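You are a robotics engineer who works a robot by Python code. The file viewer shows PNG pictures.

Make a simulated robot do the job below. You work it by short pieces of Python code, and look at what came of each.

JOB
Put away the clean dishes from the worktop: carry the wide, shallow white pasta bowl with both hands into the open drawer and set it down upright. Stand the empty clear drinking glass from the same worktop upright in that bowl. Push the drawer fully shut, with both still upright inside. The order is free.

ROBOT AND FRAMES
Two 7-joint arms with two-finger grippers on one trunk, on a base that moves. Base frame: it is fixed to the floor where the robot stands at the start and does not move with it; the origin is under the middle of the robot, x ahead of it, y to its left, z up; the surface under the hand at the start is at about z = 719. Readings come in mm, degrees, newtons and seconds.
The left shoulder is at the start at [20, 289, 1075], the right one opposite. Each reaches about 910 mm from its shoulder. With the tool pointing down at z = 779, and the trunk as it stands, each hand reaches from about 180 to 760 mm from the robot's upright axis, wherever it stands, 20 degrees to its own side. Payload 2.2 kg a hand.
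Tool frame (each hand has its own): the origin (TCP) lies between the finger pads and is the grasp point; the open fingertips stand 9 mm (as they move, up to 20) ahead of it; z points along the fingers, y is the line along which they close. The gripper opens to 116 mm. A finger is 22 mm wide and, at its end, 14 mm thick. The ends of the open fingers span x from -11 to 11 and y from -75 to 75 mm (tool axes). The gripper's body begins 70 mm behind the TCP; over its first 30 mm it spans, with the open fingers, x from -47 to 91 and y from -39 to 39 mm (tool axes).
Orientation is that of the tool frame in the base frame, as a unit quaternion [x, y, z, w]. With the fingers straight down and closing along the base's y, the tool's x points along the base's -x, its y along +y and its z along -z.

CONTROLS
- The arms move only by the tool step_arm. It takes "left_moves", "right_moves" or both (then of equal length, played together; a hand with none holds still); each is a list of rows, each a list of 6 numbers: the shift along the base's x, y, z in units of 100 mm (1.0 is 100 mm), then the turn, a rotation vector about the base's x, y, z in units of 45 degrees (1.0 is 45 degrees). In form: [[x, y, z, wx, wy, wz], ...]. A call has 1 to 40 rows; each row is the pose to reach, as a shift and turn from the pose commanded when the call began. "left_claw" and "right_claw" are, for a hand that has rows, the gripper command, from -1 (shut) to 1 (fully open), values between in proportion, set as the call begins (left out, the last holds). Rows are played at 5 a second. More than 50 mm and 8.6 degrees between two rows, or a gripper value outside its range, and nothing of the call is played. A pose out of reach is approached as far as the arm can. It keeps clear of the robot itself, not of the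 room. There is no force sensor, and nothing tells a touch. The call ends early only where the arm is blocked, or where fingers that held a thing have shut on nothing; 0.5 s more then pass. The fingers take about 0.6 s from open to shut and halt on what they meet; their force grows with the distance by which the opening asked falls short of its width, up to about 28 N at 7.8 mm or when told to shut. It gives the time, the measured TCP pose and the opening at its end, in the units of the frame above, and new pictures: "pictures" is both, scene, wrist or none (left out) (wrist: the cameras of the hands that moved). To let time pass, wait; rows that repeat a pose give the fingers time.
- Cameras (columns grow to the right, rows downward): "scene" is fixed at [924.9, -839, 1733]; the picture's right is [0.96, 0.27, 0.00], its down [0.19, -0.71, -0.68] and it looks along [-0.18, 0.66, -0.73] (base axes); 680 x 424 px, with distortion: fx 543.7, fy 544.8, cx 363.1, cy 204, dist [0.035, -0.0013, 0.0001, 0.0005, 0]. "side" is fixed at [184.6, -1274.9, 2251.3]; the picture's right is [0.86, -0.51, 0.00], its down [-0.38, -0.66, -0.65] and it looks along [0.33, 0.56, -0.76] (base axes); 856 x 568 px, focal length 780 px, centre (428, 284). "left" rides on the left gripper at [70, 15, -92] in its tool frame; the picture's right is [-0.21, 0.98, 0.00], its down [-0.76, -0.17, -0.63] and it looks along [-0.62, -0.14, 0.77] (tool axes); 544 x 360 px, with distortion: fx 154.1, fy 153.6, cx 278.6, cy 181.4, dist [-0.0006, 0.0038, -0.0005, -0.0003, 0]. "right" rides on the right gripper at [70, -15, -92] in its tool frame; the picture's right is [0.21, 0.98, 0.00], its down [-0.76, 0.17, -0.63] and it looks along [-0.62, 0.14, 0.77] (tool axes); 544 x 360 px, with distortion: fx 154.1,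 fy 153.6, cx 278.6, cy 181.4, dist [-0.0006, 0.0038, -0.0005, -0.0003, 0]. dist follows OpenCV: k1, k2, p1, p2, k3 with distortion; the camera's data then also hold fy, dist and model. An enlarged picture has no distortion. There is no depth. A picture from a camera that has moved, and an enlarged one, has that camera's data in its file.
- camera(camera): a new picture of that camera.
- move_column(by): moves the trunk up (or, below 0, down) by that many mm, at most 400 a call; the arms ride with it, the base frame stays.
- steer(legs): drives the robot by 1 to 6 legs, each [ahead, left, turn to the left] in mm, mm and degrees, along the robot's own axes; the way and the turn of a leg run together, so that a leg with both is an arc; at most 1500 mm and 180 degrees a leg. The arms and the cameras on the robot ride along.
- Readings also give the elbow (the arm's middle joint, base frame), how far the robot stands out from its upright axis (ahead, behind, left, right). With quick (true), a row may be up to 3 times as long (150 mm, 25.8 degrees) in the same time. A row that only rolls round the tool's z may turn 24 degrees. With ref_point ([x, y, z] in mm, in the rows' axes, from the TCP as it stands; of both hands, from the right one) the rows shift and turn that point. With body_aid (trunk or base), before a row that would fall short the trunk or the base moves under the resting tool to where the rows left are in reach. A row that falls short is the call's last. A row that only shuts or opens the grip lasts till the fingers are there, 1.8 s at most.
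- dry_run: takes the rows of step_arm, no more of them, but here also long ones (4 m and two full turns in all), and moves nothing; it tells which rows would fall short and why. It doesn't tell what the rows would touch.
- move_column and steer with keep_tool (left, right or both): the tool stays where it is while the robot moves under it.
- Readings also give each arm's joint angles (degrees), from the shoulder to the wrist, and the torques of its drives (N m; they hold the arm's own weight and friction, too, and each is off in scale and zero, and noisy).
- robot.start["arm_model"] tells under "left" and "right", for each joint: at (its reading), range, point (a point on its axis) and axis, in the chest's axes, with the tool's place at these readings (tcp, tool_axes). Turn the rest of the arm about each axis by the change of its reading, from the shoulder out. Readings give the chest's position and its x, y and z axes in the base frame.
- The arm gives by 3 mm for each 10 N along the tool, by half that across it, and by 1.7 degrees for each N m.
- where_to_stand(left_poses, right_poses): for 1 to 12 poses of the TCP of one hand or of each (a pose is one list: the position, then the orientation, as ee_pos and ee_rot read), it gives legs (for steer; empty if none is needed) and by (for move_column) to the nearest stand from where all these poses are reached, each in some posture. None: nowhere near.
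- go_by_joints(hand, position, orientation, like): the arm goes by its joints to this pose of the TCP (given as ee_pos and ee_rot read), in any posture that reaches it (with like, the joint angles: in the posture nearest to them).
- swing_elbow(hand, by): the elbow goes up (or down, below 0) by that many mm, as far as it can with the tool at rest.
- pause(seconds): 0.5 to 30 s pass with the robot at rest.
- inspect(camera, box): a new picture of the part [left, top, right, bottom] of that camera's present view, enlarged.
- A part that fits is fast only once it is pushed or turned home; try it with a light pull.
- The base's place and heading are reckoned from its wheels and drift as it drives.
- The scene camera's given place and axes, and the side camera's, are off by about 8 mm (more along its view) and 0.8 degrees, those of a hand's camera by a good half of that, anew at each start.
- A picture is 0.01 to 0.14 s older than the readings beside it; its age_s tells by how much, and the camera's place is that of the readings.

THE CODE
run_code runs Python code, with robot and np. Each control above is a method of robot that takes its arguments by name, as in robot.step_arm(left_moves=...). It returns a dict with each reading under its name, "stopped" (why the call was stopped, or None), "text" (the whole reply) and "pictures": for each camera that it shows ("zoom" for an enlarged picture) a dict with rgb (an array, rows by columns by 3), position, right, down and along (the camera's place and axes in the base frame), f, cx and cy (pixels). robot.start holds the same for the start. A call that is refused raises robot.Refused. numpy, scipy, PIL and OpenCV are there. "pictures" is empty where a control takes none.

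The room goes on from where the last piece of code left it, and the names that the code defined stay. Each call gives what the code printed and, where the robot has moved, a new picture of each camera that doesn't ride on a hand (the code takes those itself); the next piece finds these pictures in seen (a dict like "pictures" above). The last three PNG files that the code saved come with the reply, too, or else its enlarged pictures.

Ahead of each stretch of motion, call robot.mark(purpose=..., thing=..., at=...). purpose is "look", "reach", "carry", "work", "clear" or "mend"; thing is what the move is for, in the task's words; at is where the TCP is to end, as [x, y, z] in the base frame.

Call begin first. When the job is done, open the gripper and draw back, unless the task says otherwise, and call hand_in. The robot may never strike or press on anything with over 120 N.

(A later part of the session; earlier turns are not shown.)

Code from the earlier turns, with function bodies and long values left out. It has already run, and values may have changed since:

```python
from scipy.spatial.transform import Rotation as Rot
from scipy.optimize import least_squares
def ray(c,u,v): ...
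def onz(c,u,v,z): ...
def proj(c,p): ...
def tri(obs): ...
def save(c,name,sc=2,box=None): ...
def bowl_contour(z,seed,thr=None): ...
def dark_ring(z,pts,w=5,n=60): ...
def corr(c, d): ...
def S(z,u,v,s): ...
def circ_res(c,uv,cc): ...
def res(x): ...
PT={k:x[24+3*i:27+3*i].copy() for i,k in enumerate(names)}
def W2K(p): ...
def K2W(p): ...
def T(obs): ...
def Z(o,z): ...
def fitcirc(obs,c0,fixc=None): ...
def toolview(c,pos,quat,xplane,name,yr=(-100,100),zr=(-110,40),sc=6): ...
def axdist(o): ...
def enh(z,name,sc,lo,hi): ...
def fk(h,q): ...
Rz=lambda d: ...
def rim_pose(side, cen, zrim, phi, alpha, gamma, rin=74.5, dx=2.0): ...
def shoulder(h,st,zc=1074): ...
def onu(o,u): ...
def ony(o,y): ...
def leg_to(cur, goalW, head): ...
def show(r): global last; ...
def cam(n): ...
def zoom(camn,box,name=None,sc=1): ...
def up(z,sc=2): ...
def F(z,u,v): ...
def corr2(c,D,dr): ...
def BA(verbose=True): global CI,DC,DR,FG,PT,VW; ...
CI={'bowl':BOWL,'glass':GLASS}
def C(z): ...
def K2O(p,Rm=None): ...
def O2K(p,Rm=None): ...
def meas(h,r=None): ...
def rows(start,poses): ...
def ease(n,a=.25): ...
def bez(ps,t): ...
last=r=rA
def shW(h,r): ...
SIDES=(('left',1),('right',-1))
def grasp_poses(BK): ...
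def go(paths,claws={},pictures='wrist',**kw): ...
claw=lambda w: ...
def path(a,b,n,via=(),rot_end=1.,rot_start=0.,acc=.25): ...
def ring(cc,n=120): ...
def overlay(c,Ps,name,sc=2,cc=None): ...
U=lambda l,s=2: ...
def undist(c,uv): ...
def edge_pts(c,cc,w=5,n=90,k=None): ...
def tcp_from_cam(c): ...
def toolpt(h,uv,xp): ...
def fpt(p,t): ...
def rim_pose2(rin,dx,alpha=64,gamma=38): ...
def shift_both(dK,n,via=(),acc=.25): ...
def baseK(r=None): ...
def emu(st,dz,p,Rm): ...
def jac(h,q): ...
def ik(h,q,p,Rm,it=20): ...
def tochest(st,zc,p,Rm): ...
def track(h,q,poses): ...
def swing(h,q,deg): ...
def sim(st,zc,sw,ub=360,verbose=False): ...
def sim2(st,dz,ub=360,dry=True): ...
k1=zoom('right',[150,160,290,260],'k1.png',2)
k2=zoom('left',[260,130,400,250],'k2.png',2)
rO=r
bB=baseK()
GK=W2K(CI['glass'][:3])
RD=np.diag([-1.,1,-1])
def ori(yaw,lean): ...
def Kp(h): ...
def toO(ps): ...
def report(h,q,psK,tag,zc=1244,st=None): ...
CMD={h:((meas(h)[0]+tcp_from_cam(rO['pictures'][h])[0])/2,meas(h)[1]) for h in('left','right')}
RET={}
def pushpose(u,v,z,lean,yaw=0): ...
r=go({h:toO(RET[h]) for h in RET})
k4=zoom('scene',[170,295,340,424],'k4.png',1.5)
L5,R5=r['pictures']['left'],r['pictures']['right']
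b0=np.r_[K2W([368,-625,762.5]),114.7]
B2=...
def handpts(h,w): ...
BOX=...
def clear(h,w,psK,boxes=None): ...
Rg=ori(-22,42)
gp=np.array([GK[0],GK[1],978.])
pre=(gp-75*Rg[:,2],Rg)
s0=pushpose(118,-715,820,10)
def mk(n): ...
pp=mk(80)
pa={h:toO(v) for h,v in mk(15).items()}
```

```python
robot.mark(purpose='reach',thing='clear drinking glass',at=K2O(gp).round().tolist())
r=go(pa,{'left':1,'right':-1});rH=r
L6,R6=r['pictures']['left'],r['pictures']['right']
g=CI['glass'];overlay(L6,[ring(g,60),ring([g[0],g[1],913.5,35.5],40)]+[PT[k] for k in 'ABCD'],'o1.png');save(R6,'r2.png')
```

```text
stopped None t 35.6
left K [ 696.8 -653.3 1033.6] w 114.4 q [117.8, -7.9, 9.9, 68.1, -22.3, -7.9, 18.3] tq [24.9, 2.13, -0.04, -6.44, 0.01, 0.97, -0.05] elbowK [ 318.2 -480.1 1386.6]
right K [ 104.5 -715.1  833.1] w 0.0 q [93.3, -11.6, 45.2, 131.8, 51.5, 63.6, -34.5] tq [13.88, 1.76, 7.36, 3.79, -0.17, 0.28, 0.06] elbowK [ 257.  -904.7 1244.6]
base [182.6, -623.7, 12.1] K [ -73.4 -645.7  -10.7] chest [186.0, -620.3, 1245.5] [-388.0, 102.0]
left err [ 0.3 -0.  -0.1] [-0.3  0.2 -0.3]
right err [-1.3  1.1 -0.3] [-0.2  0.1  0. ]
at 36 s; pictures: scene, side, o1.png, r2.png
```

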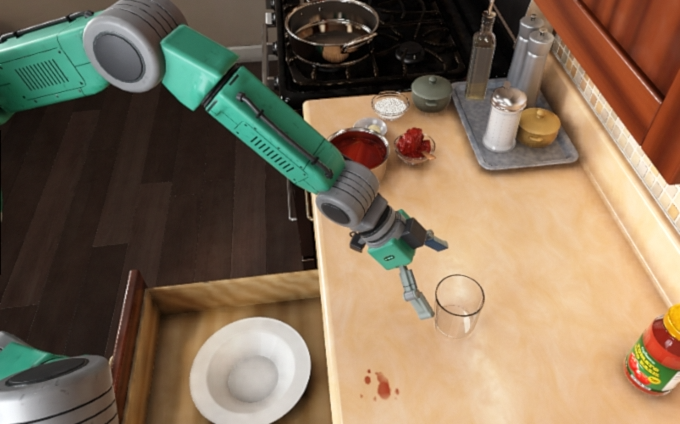

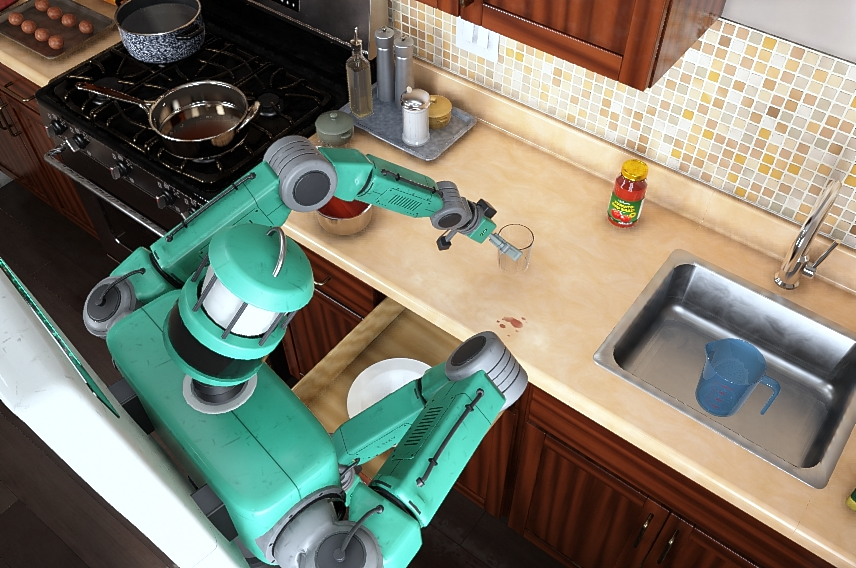

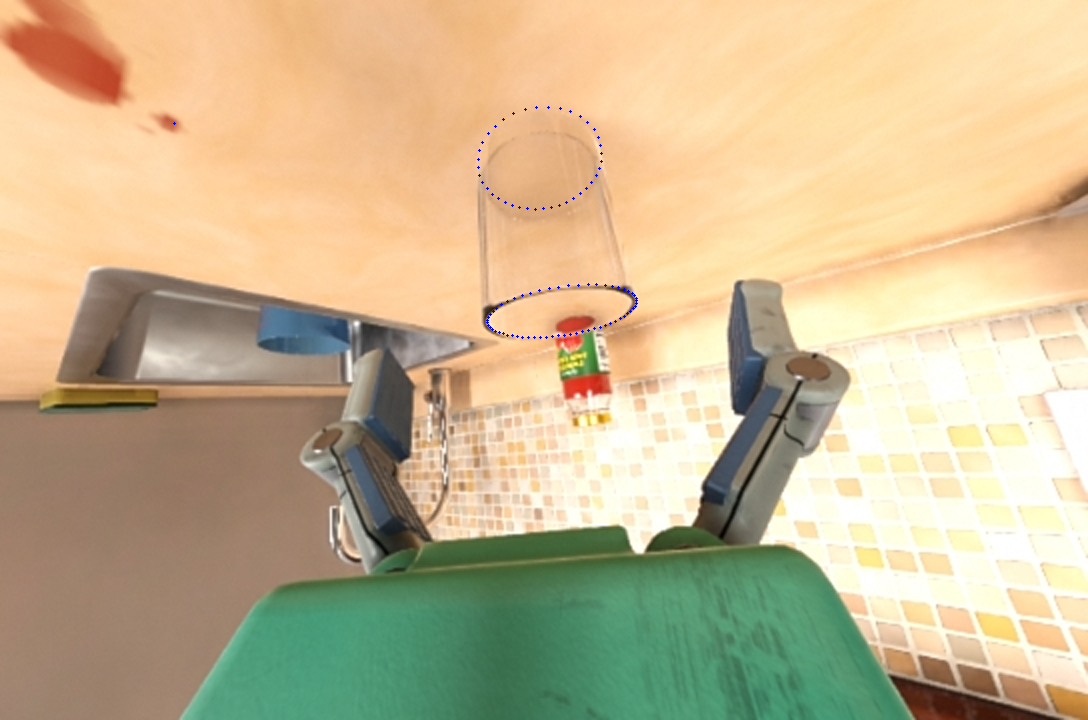

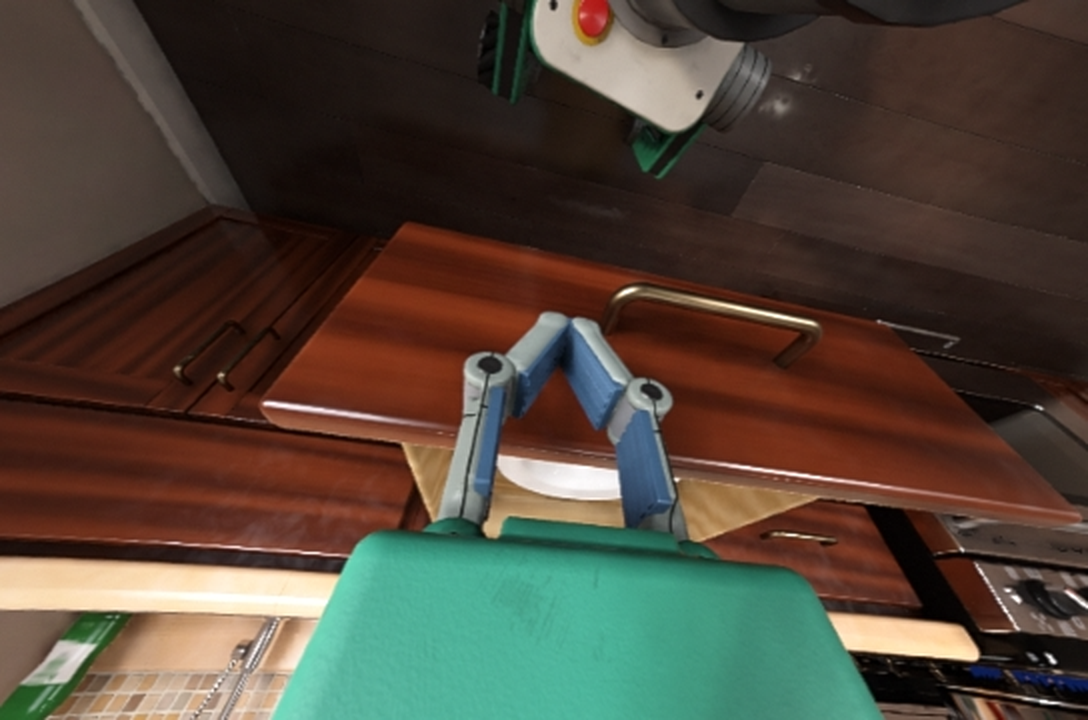

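```python
zg6=zoom('left',[235,125,330,187]);zg6['st']=2
cg6=dark_ring(zg6,proj(C(zg6),ring(g,12)),7)
s_=least_squares(lambda p:circ_res(C(zg6),cg6,np.r_[p,38.9]),g[:3],loss='soft_l1',f_scale=1.);print(W2K(s_.x),GK,np.abs(s_.fun).mean())
G6=W2K(s_.x)
assert np.linalg.norm(G6-GK)<5
gc=(2*G6+GK)/3
gp=np.array([gc[0],gc[1],978.])+Rz(-22)@[1,0,0]
r=go({'left':toO(path(Kp('left'),(gp,Rg),5))},pictures='none')
print(O2K(meas('left')[0])-gp)
assert r['stopped'] is None and np.linalg.norm(O2K(meas('left')[0])-gp)<4
r=go({'left':[CMD['left']]},{'left':-1});rI=r
save(r['pictures']['left'],'l2.png');print(O2K(meas('left')[0]),O2K(tcp_from_cam(r['pictures']['left'])[0]))
k5=zoom('scene',[390,240,530,350],'k5.png',1.3)
```

```text
[ 741.2 -664.2 1005.7] [ 742.1 -663.7 1004.4] 1.1380817087977206
stopped None t 37.0
left K [ 744.2 -675.7  976.2] w 114.4 q [101.2, -8.0, 12.7, 43.6, -23.2, -16.6, 13.6] tq [26.85, 0.58, 0.37, -7.44, -0.03, 0.97, -0.01] elbowK [ 338.6 -483.5 1286.6]
right K [ 104.4 -715.   833.2] w 0.0 q [93.3, -11.6, 45.2, 131.8, 51.5, 63.7, -34.4] tq [13.28, 0.45, 7.12, 3.59, -0.18, 0.25, 0.03] elbowK [ 256.3 -899.7 1245.4]
base [182.6, -623.6, 12.1] K [ -73.3 -645.6  -10.7] chest [186.2, -620.3, 1245.5] [-388.0, 102.0]
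left err [ 1.9 -1.9 -1.8] [-0.3  0.2 -0.3]
[ 1.1 -2.5 -1.8]
stopped None t 38.9
left K [ 743.3 -674.3  977.3] w 82.8 q [101.5, -8.0, 12.5, 44.0, -23.2, -16.4, 13.7] tq [28.56, 1.25, 0.71, -8.11, -0.04, 1.17, -0.05] elbowK [ 339.  -485.2 1285.9]
right K [ 104.7 -715.   833.1] w 0.0 q [93.3, -11.6, 45.3, 131.8, 51.5, 63.7, -34.4] tq [13.41, 0.29, 7.29, 3.7, -0.18, 0.31, 0.06] elbowK [ 256.3 -899.7 1245.4]
base [182.6, -623.7, 12.1] K [ -73.4 -645.7  -10.7] chest [186.3, -620.0, 1242.9] [-388.0, 102.0]
left err [ 0.5 -1.  -0.7] [-0.2  0.1 -0.3]
[ 742.5 -665.6  977.3] [ 744.2 -664.8  977.2]
at 39 s; pictures: scene, side, l2.png, k5.png
```

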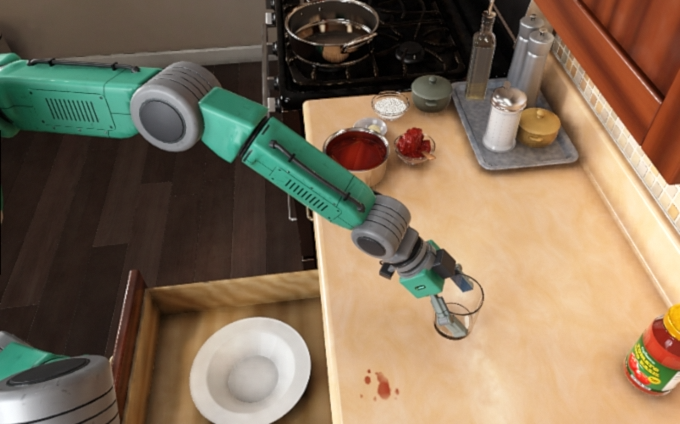

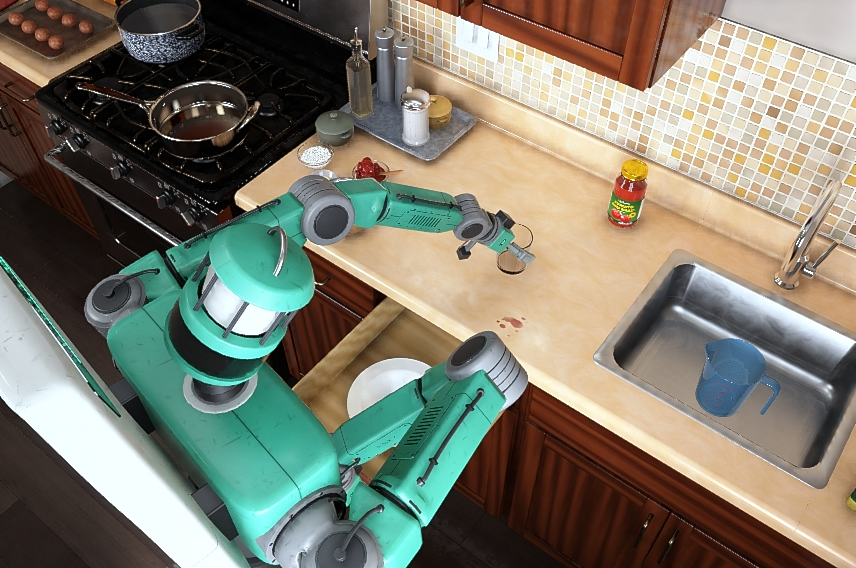

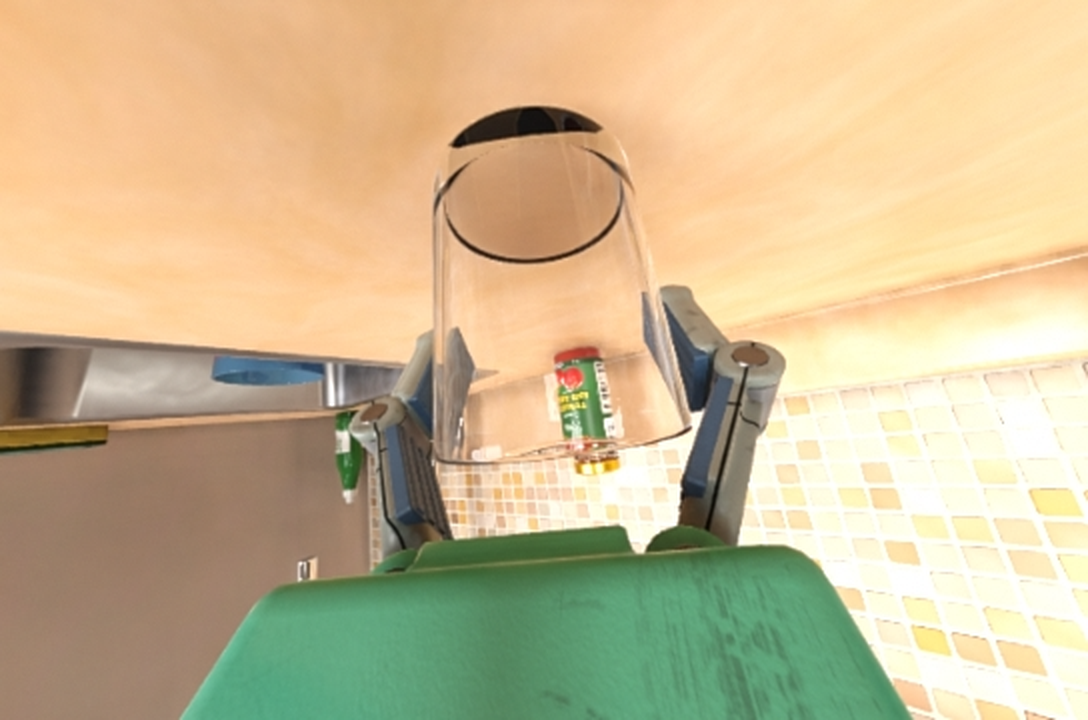

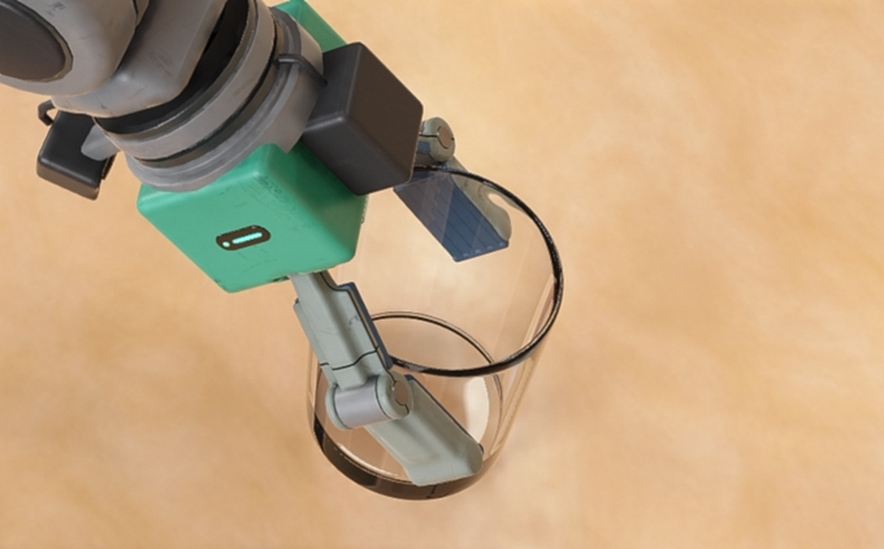

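```python
Rp=ori(-45,42);BC=np.array([368.2,-624.6])
off=Rz(-45)@[1.5,0,0]
ab=(np.r_[BC,832.]+off,Rp)
def mk(n): return path(Kp('left'),ab,n,via=[gp+[0,0,110],[368,-625,1130],[368,-625,1000]],rot_start=.1,rot_end=.8)
pp=mk(100);print(clear('left',83,pp+[(ab[0]-[0,0,46],Rp)]),clear('left',114,[(ab[0]-[0,0,46],Rp)]))
P=np.concatenate([ring([p[0],p[1],p[2]-63.5,37],12) for p,_ in pp[25:]]);a,b=BOX['counter'];print('glass-counter',np.linalg.norm(np.maximum(0,np.maximum(np.array(a)-P,P-np.array(b))),axis=1).min())
pa={'left':toO(mk(20))}
d=robot.dry_run(left_moves=rows(CMD['left'],pa['left']+toO([(ab[0]-[0,0,46],Rp)])));print(d['text'])
assert d['text'].startswith('every row')
robot.mark(purpose='carry',thing='clear drinking glass',at=K2O(ab[0]-[0,0,44]).round().tolist())
r=go(pa);rJ=r;L7=r['pictures']['left']
print(O2K(meas('left')[0]),O2K(tcp_from_cam(L7)[0]))
save(L7,'l2.png')
k6=zoom('scene',[170,280,340,424],'k6.png',1.5)
```

```text
{'panel': 92.1, 'counter': 44.7, 'wallL': 52.6, 'wallR': 121.7, 'handle': 134.6} {'panel': 92.1, 'counter': 119.8, 'wallL': 52.6, 'wallR': 113.9, 'handle': 134.6}
glass-counter 69.79739466806154
every row is in reach
stopped None t 43.8
left K [ 372.  -630.1  833.6] w 82.8 q [107.0, -10.9, 12.3, 119.0, -9.7, 51.7, -15.7] tq [18.62, 1.91, 1.83, -0.15, -0.28, 1.16, -0.09] elbowK [ 328.1 -499.5 1321.5]
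right K [ 104.6 -715.   833. ] w 0.0 q [93.4, -11.5, 45.2, 131.7, 51.5, 63.5, -34.6] tq [13.68, 1.4, 7.26, 3.74, -0.15, 0.28, 0.07] elbowK [ 258.1 -904.4 1244.3]
base [182.6, -623.7, 12.1] K [ -73.4 -645.7  -10.7] chest [185.4, -619.6, 1245.8] [-388.0, 102.0]
left err [1.3 0.7 1.6] [-0.1  0.2 -0.3]
[ 370.7 -625.6  833.6] [ 371.  -624.8  831.9]
at 44 s; pictures: scene, side, l2.png, k6.png
```

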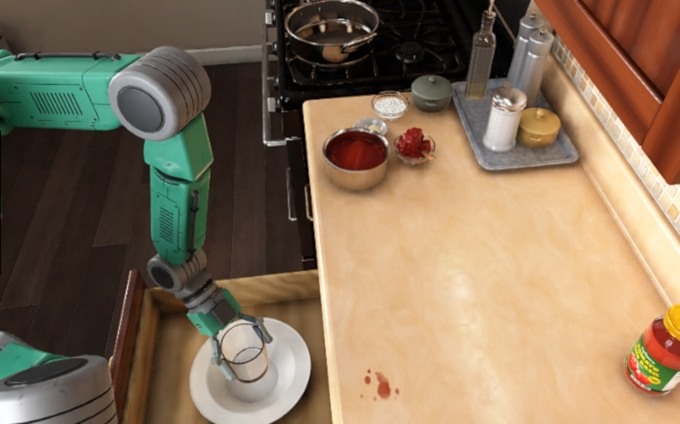

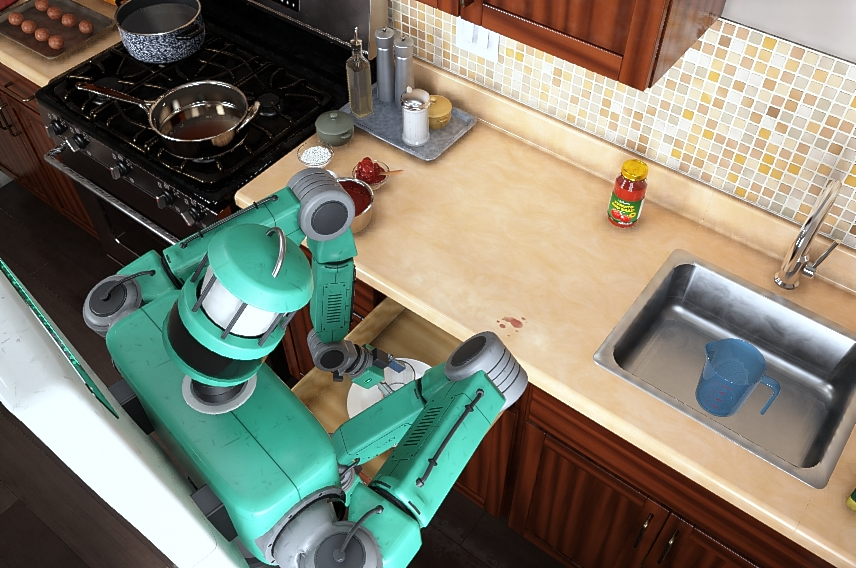

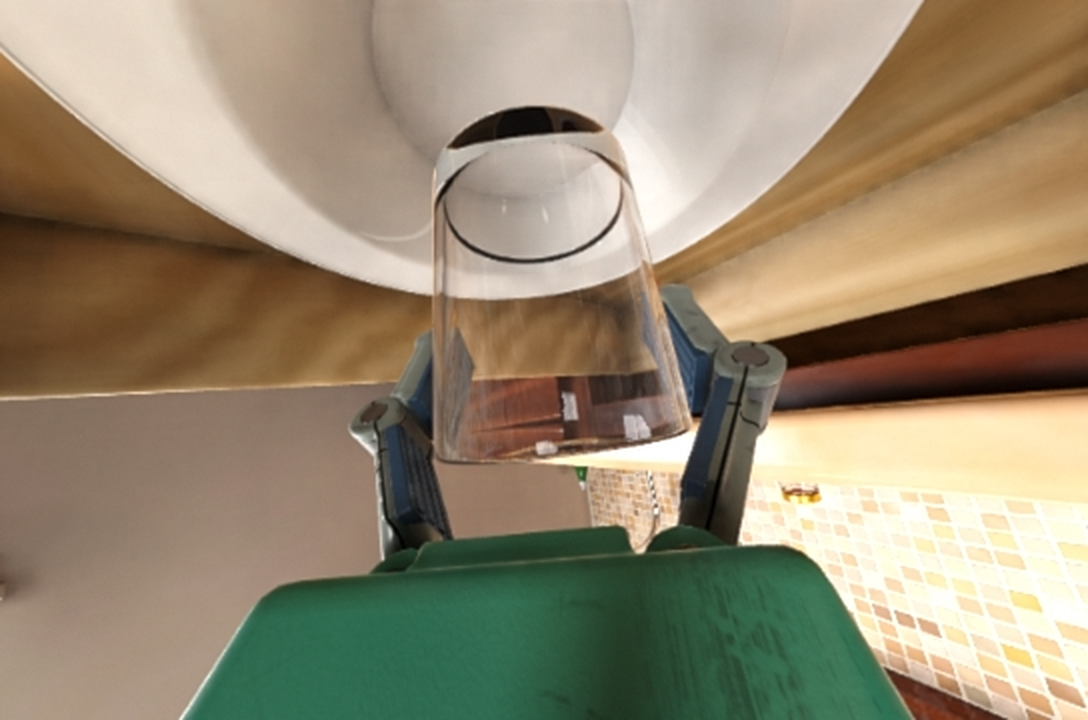

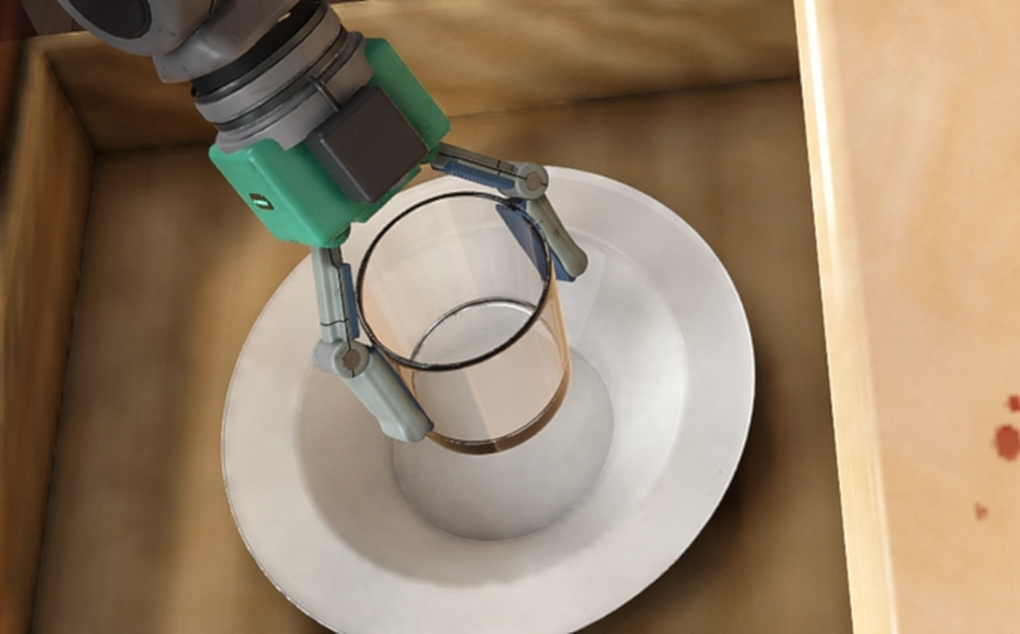

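```python
e_=edge_pts(L7,b0,w=8);s1=least_squares(lambda p:circ_res(C(L7),e_,np.r_[p,114.7]),b0[:3],loss='soft_l1',f_scale=.3);print('rim',W2K(s1.x))
fl=U([(372,30),(385,105),(420,158),(634,45),(620,112),(510,196),(570,180)])
print('floor z,r',fitcirc([(L7,fl)],[725,49],s1.x[:2]))
gi=U([(443,210),(526,262),(622,197),(580,147),(465,166),(470,247),(595,238)])
s2=least_squares(lambda p:circ_res(C(L7),gi,np.r_[p,32.5]),K2W([368,-625,780]));print('glass floor',W2K(s2.x))
dxy=W2K(s1.x)[:2]-W2K(s2.x)[:2];print(dxy)
assert np.linalg.norm(dxy)<7
tgt=(np.r_[Kp('left')[0][:2]+.6*dxy,786.5],Rp)
r=go({'left':toO(path(Kp('left'),tgt,6,acc=.45))});rK=r
print(O2K(meas('left')[0]),O2K(tcp_from_cam(r['pictures']['left'])[0]))
save(r['pictures']['left'],'l2.png')
k6=zoom('scene',[170,280,340,424],'k6.png',1.5)
```

```text
rim [ 367.3 -623.4  763.5]
floor z,r (array([728.5,  48.7]), np.float64(3.1074973346745405))
glass floor [ 368.7 -621.6  778.9]
[-1.3 -1.7]
stopped None t 45.3
left K [ 370.4 -633.1  787.2] w 82.8 q [99.1, -8.4, 12.7, 113.2, -10.0, 52.4, -20.1] tq [17.81, 1.18, 1.68, 0.68, -0.23, 0.86, -0.04] elbowK [ 338.7 -486.3 1268.7]
right K [ 104.5 -714.9  833.2] w 0.0 q [93.6, -11.5, 45.4, 131.9, 51.7, 63.6, -34.6] tq [13.28, 1.59, 7.15, 3.29, -0.19, 0.2, 0.05] elbowK [ 258.1 -904.4 1244.3]
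base [182.6, -623.6, 12.1] K [ -73.3 -645.6  -10.7] chest [186.4, -620.0, 1242.7] [-388.0, 102.0]
left err [ 1.4 -1.5  0.7] [-0.3 -0.1 -0.3]
[ 369.2 -628.6  787.2] [ 369.  -626.4  787.6]
at 45 s; pictures: scene, side, l2.png, k6.png
```

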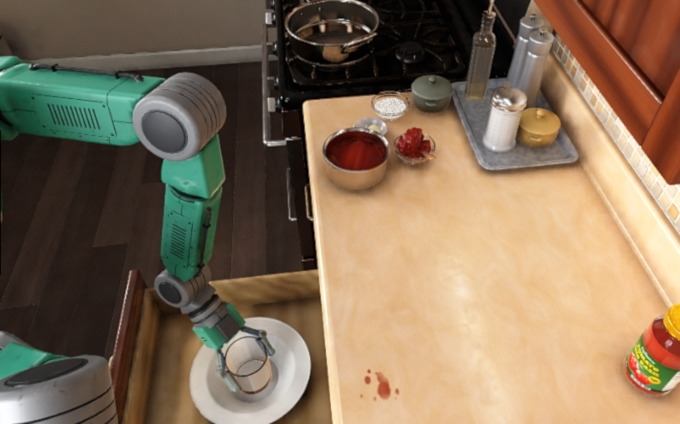

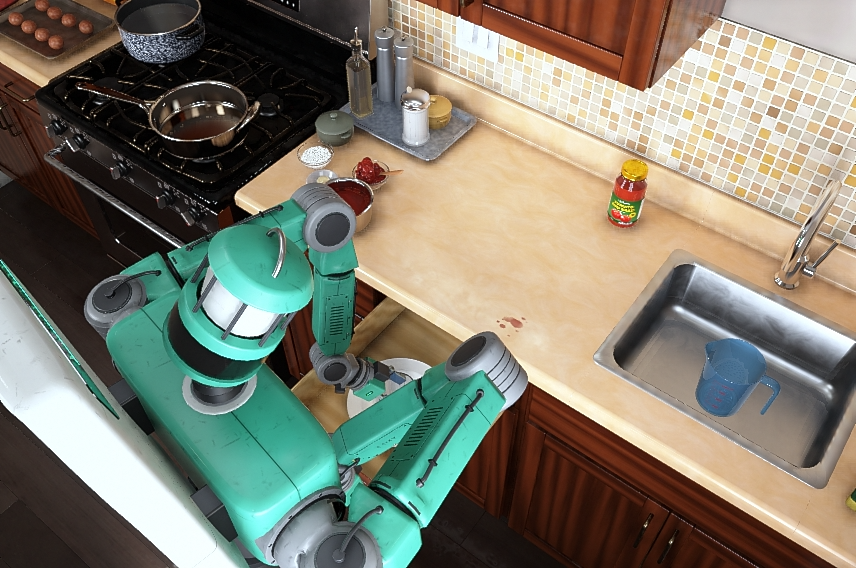

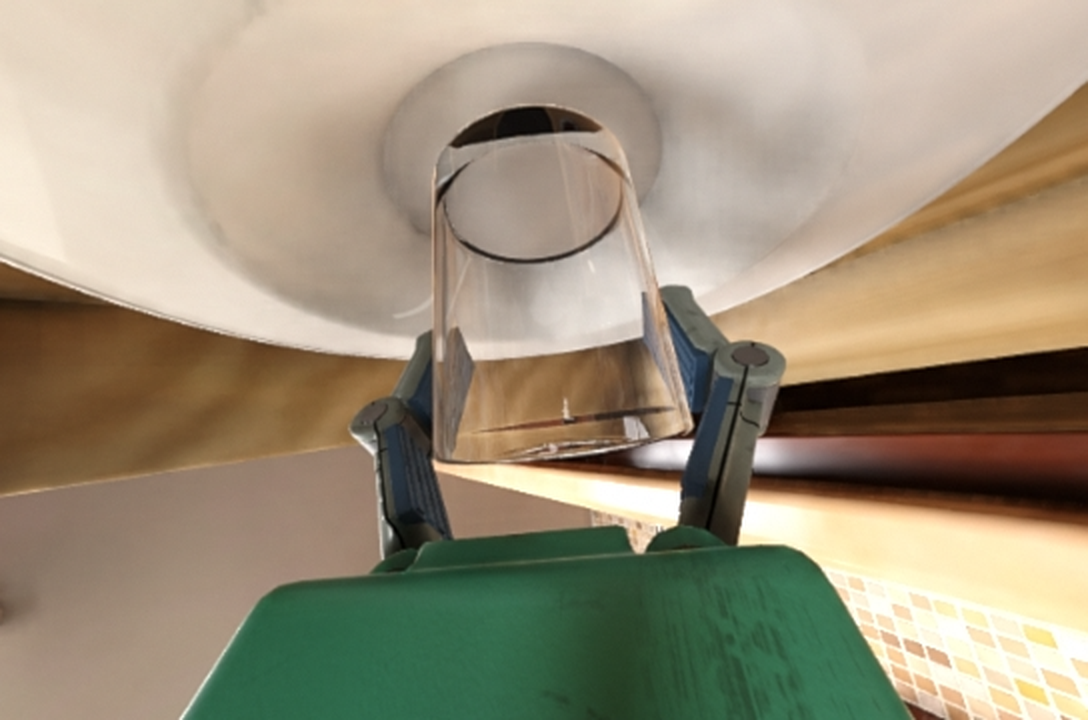

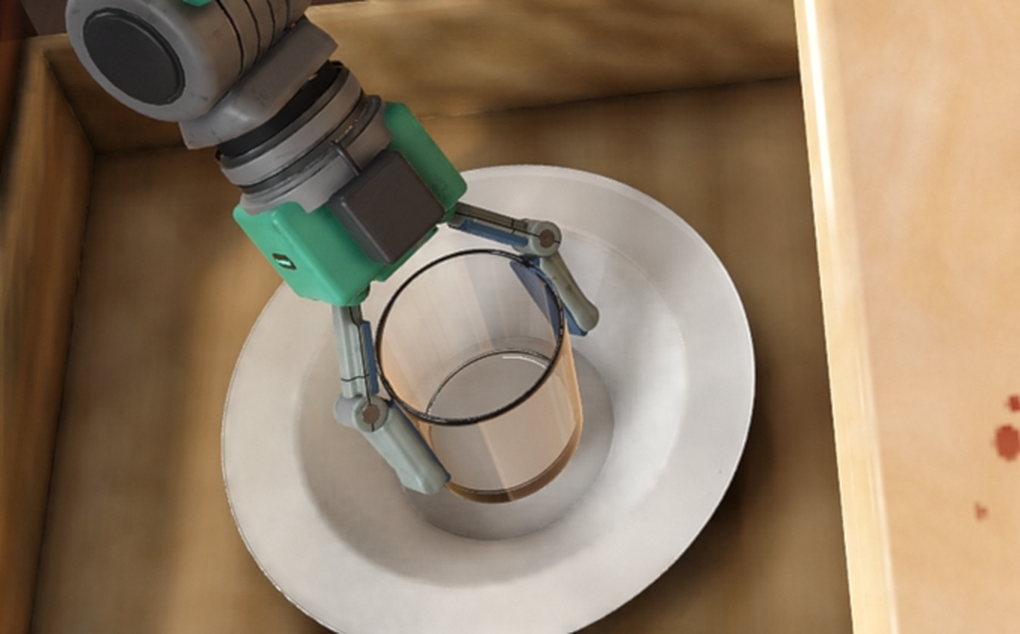

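```python
L8=r['pictures']['left']
fl=U([(384,152),(420,83),(532,41),(620,66),(662,140),(645,203),(405,213)])
s3=least_squares(lambda p:circ_res(C(L8),fl,np.r_[p,49.3]),K2W([368,-625,725]));print('bowl floor',W2K(s3.x))
gap=787.4-63.2-s3.x[2];print('gap',gap)
assert gap<2.5
robot.mark(purpose='clear',thing='clear drinking glass',at=K2O([375,-520,940]).round().tolist())
a=Kp('left');endL=(np.array([375,-520,940.]),Rp)
pk=path(a,endL,8,via=[a[0]-50*Rp[:,2]+[0,0,15],a[0]-75*Rp[:,2]+[0,0,60]])
print([(Rp.T@(p-a[0])).round().tolist() for p,_ in pk],clear('left',114,pk))
d=robot.dry_run(left_moves=rows(CMD['left'],toO(pk)));print(d['text']);assert d['text'].startswith('every row')
r=go({'left':[CMD['left']]},{'left':1},pictures='none')
assert r['left_gripper_width']>108
r=go({'left':toO(pk)});rM=r;L9=r['pictures']['left']
save(L9,'l2.png')
k7=zoom('scene',[170,280,340,424],'k7.png',1.5)
```

```text
bowl floor [ 367.1 -624.4  724.5]
gap -0.2856170130778537
[[-1.0, 0.0, -8.0], [-7.0, 0.0, -33.0], [-17.0, 4.0, -64.0], [-27.0, 13.0, -94.0], [-37.0, 29.0, -122.0], [-45.0, 52.0, -144.0], [-49.0, 73.0, -157.0], [-50.0, 80.0, -161.0]] {'panel': 88.0, 'counter': 84.5, 'wallL': 51.4, 'wallR': 116.0, 'handle': 133.4}
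every row is in reach
stopped None t 46.1
left K [ 370.2 -632.4  786.9] w 114.3 q [99.0, -8.4, 12.8, 113.1, -10.0, 52.3, -20.0] tq [18.02, 0.57, 1.05, 0.88, -0.24, 0.98, -0.12] elbowK [ 340.7 -485.  1268. ]
right K [ 104.4 -714.9  833. ] w 0.0 q [93.5, -11.5, 45.4, 131.9, 51.7, 63.5, -34.6] tq [13.82, 1.67, 7.33, 3.79, -0.17, 0.28, 0.06] elbowK [ 258.1 -904.4 1244.3]
base [182.6, -623.7, 12.1] K [ -73.4 -645.7  -10.7] chest [186.2, -620.2, 1242.7] [-388.0, 102.0]
left err [ 0.9 -0.9  0.4] [-0.3 -0.  -0.2]
stopped None t 48.2
left K [ 378.4 -524.4  940.6] w 114.3 q [125.6, 7.4, 5.4, 136.0, -24.5, 46.5, -18.0] tq [16.78, -1.21, 0.94, 0.4, -0.1, 1.02, -0.07] elbowK [ 309.4 -380.4 1428.7]
right K [ 104.5 -714.5  833.1] w 0.0 q [93.6, -11.4, 45.3, 131.9, 51.6, 63.5, -34.6] tq [14.02, 1.78, 7.03, 4.02, -0.25, 0.33, 0.09] elbowK [ 257.2 -905.1 1243.4]
base [182.5, -623.7, 12.1] K [ -73.5 -645.7  -10.7] chest [185.2, -618.2, 1243.9] [-388.0, 102.0]
left err [0.8 0.5 0.6] [-0.4  0.1 -0.3]
at 48 s; pictures: scene, side, l2.png, k7.png
```

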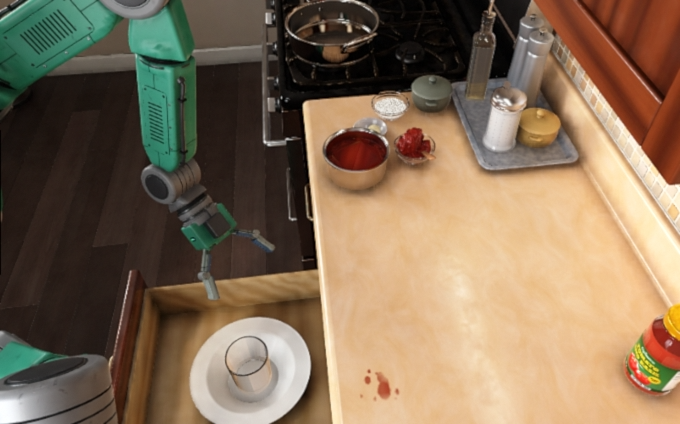

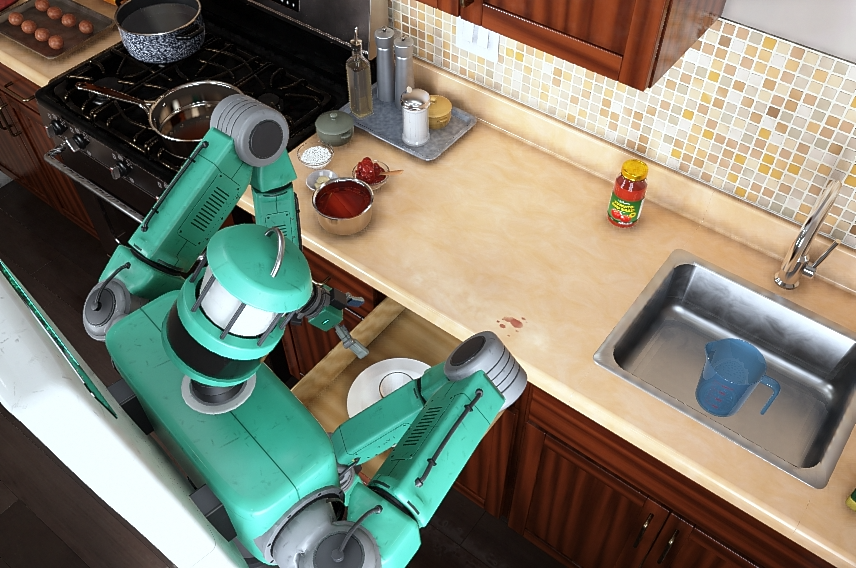

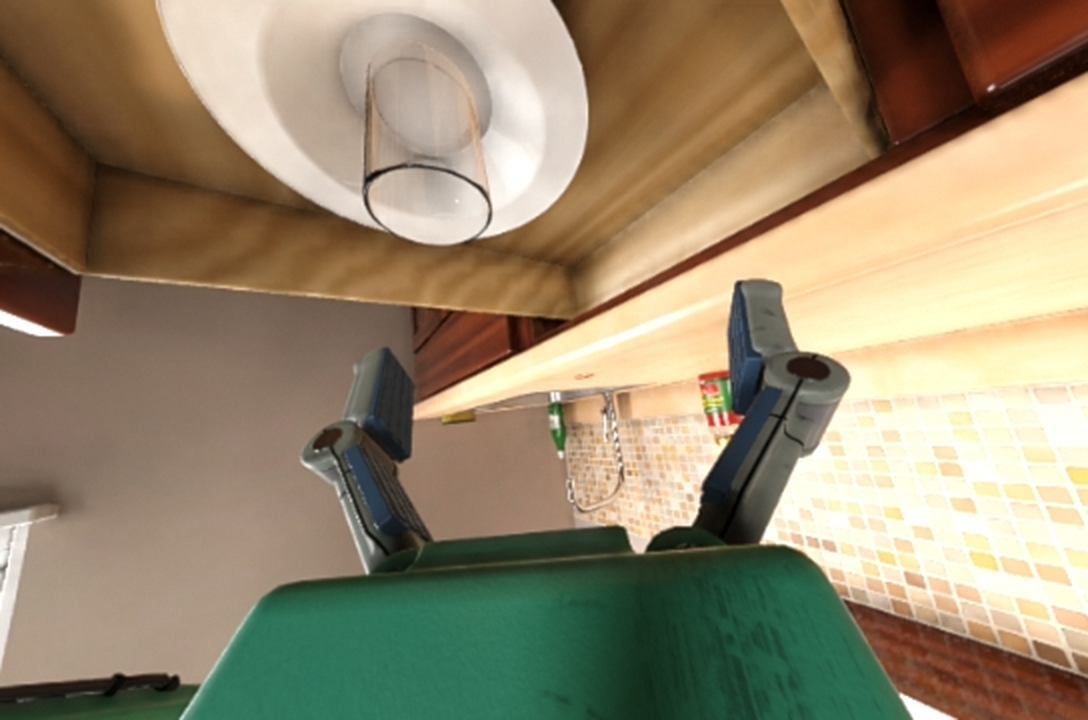

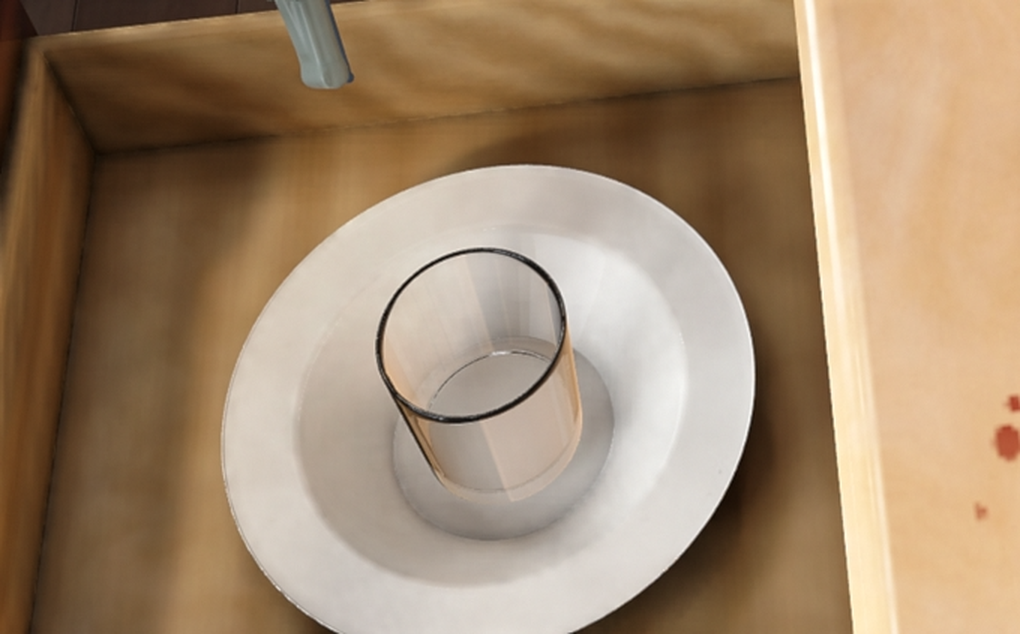

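```python
gr=U([(364,195),(420,166),(492,210),(440,245),(385,230),(470,181)])
s4=least_squares(lambda p:circ_res(C(L9),gr,np.r_[p,38.9]),K2W([368,-625,816]));print('glass rim',W2K(s4.x))
print('neighbour corner',T([S(k2,740,553,2),S(L9,992,89,2)]))
print('opening corner L at z 844',Z(S(L9,889,149,2),844.4))
print('right neighbour corner',T([S(k1,270,487,2),S(L9,509,351,2)]),T([S(k1,270,487,2),S(L5,325,296,2)]))
print('open front corners',onu(S(R6,266,404,2),141),onu(S(R6,406,223,2),141),onu(S(R6,1078,522,2),141),onu(S(R6,880,322,2),141))
uE=542.
pk=[pushpose(118+(uE-118)*t,-715,820,10+45*min(1,t/.9)) for t in ease(28,.4)]
print([round(118+(uE-118)*t) for t in ease(28,.4)])
print(clear('right',0,pk,{'counter':BOX['counter']}))
o=[]
for (p,Rm),t in zip(pk,ease(28,.4)):
    du=max(0,118+(uE-118)*t-140);o.append(clear('right',0,[(p-[du,0,0],Rm)],{'handle':BOX['handle']})['handle'])
print('handle',min(o))
print(robot.dry_run(right_moves=rows(CMD['right'],toO(pk)))['text'])
```

```text
glass rim [ 366.  -619.   819.5]
neighbour corner (array([ 541.9, -405.5,  850.1]), [0.3, 0.3])
opening corner L at z 844 [ 558.  -436.   844.4]
right neighbour corner (array([ 538.6, -860.6,  851.2]), [0.9, 0.9]) (array([ 547.5, -864. ,  851.1]), [1.5, 1.5])
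open front corners [ 141.  -827.7  848.4] [ 141.  -829.8  690.4] [ 141.  -415.3  850.9] [ 141.  -412.   683.1]
[119, 123, 128, 136, 146, 159, 173, 190, 209, 231, 254, 280, 305, 330, 355, 380, 406, 429, 451, 470, 487, 501, 514, 524, 532, 537, 541, 542]
{'counter': 31.7}
handle 25.9
every row is in reach
at 48 s; pictures: scene, side
```

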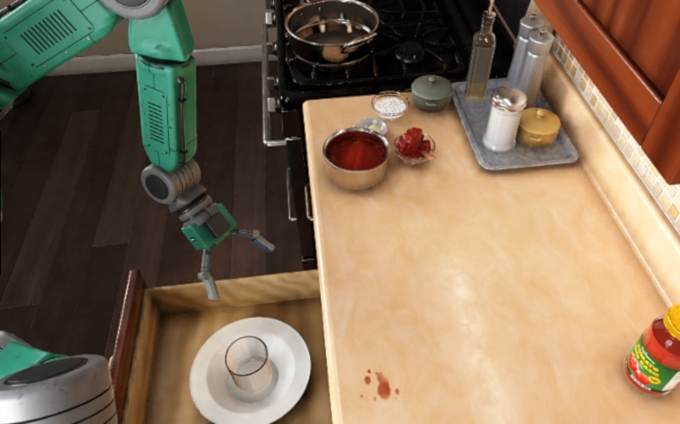

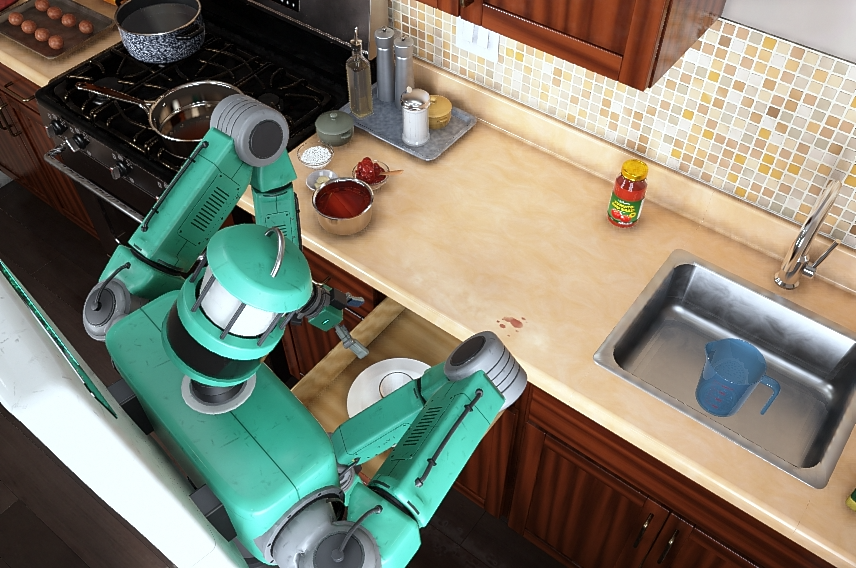

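```python
robot.mark(purpose='work',thing='drawer',at=K2O(pk[-1][0]).round().tolist())
r=go({'right':toO(pk)});rN=r;R9=r['pictures']['right']
for p,Rm in(O2K(*meas('right')),O2K(*tcp_from_cam(R9))): print('tip',p+Rm@[-10.5,0,15.5])
L10=cam('left');L10['st']=2
save(L10,'l2.png');save(R9,'r2.png')
k8=zoom('side',[350,270,590,430],'k8.png',1.3)
```

```text
stopped None t 54.1
left K [ 375.9 -525.2  942.8] w 114.3 q [126.6, 7.6, 5.4, 136.5, -24.6, 46.0, -17.8] tq [15.27, 0.27, 1.03, 0.26, -0.19, 0.79, -0.01] elbowK [ 312.9 -379.  1429.1]
right K [ 514.4 -720.2  820.3] w 0.0 q [90.2, -13.3, 32.7, 78.9, 26.7, 52.2, -43.1] tq [26.84, 1.45, 7.57, -12.45, -2.16, 2.05, 0.01] elbowK [ 256.5 -895.7 1215.5]
base [182.5, -623.8, 12.1] K [ -73.5 -645.8  -10.7] chest [183.0, -621.2, 1239.2] [-388.0, 102.0]
right err [-8.8 -2.6  0. ] [-0.2  0.5  0. ]
tip [ 532.9 -714.1  819.8]
tip [ 532.5 -715.6  819.4]
at 54 s; pictures: scene, side, l2.png, r2.png, k8.png
```

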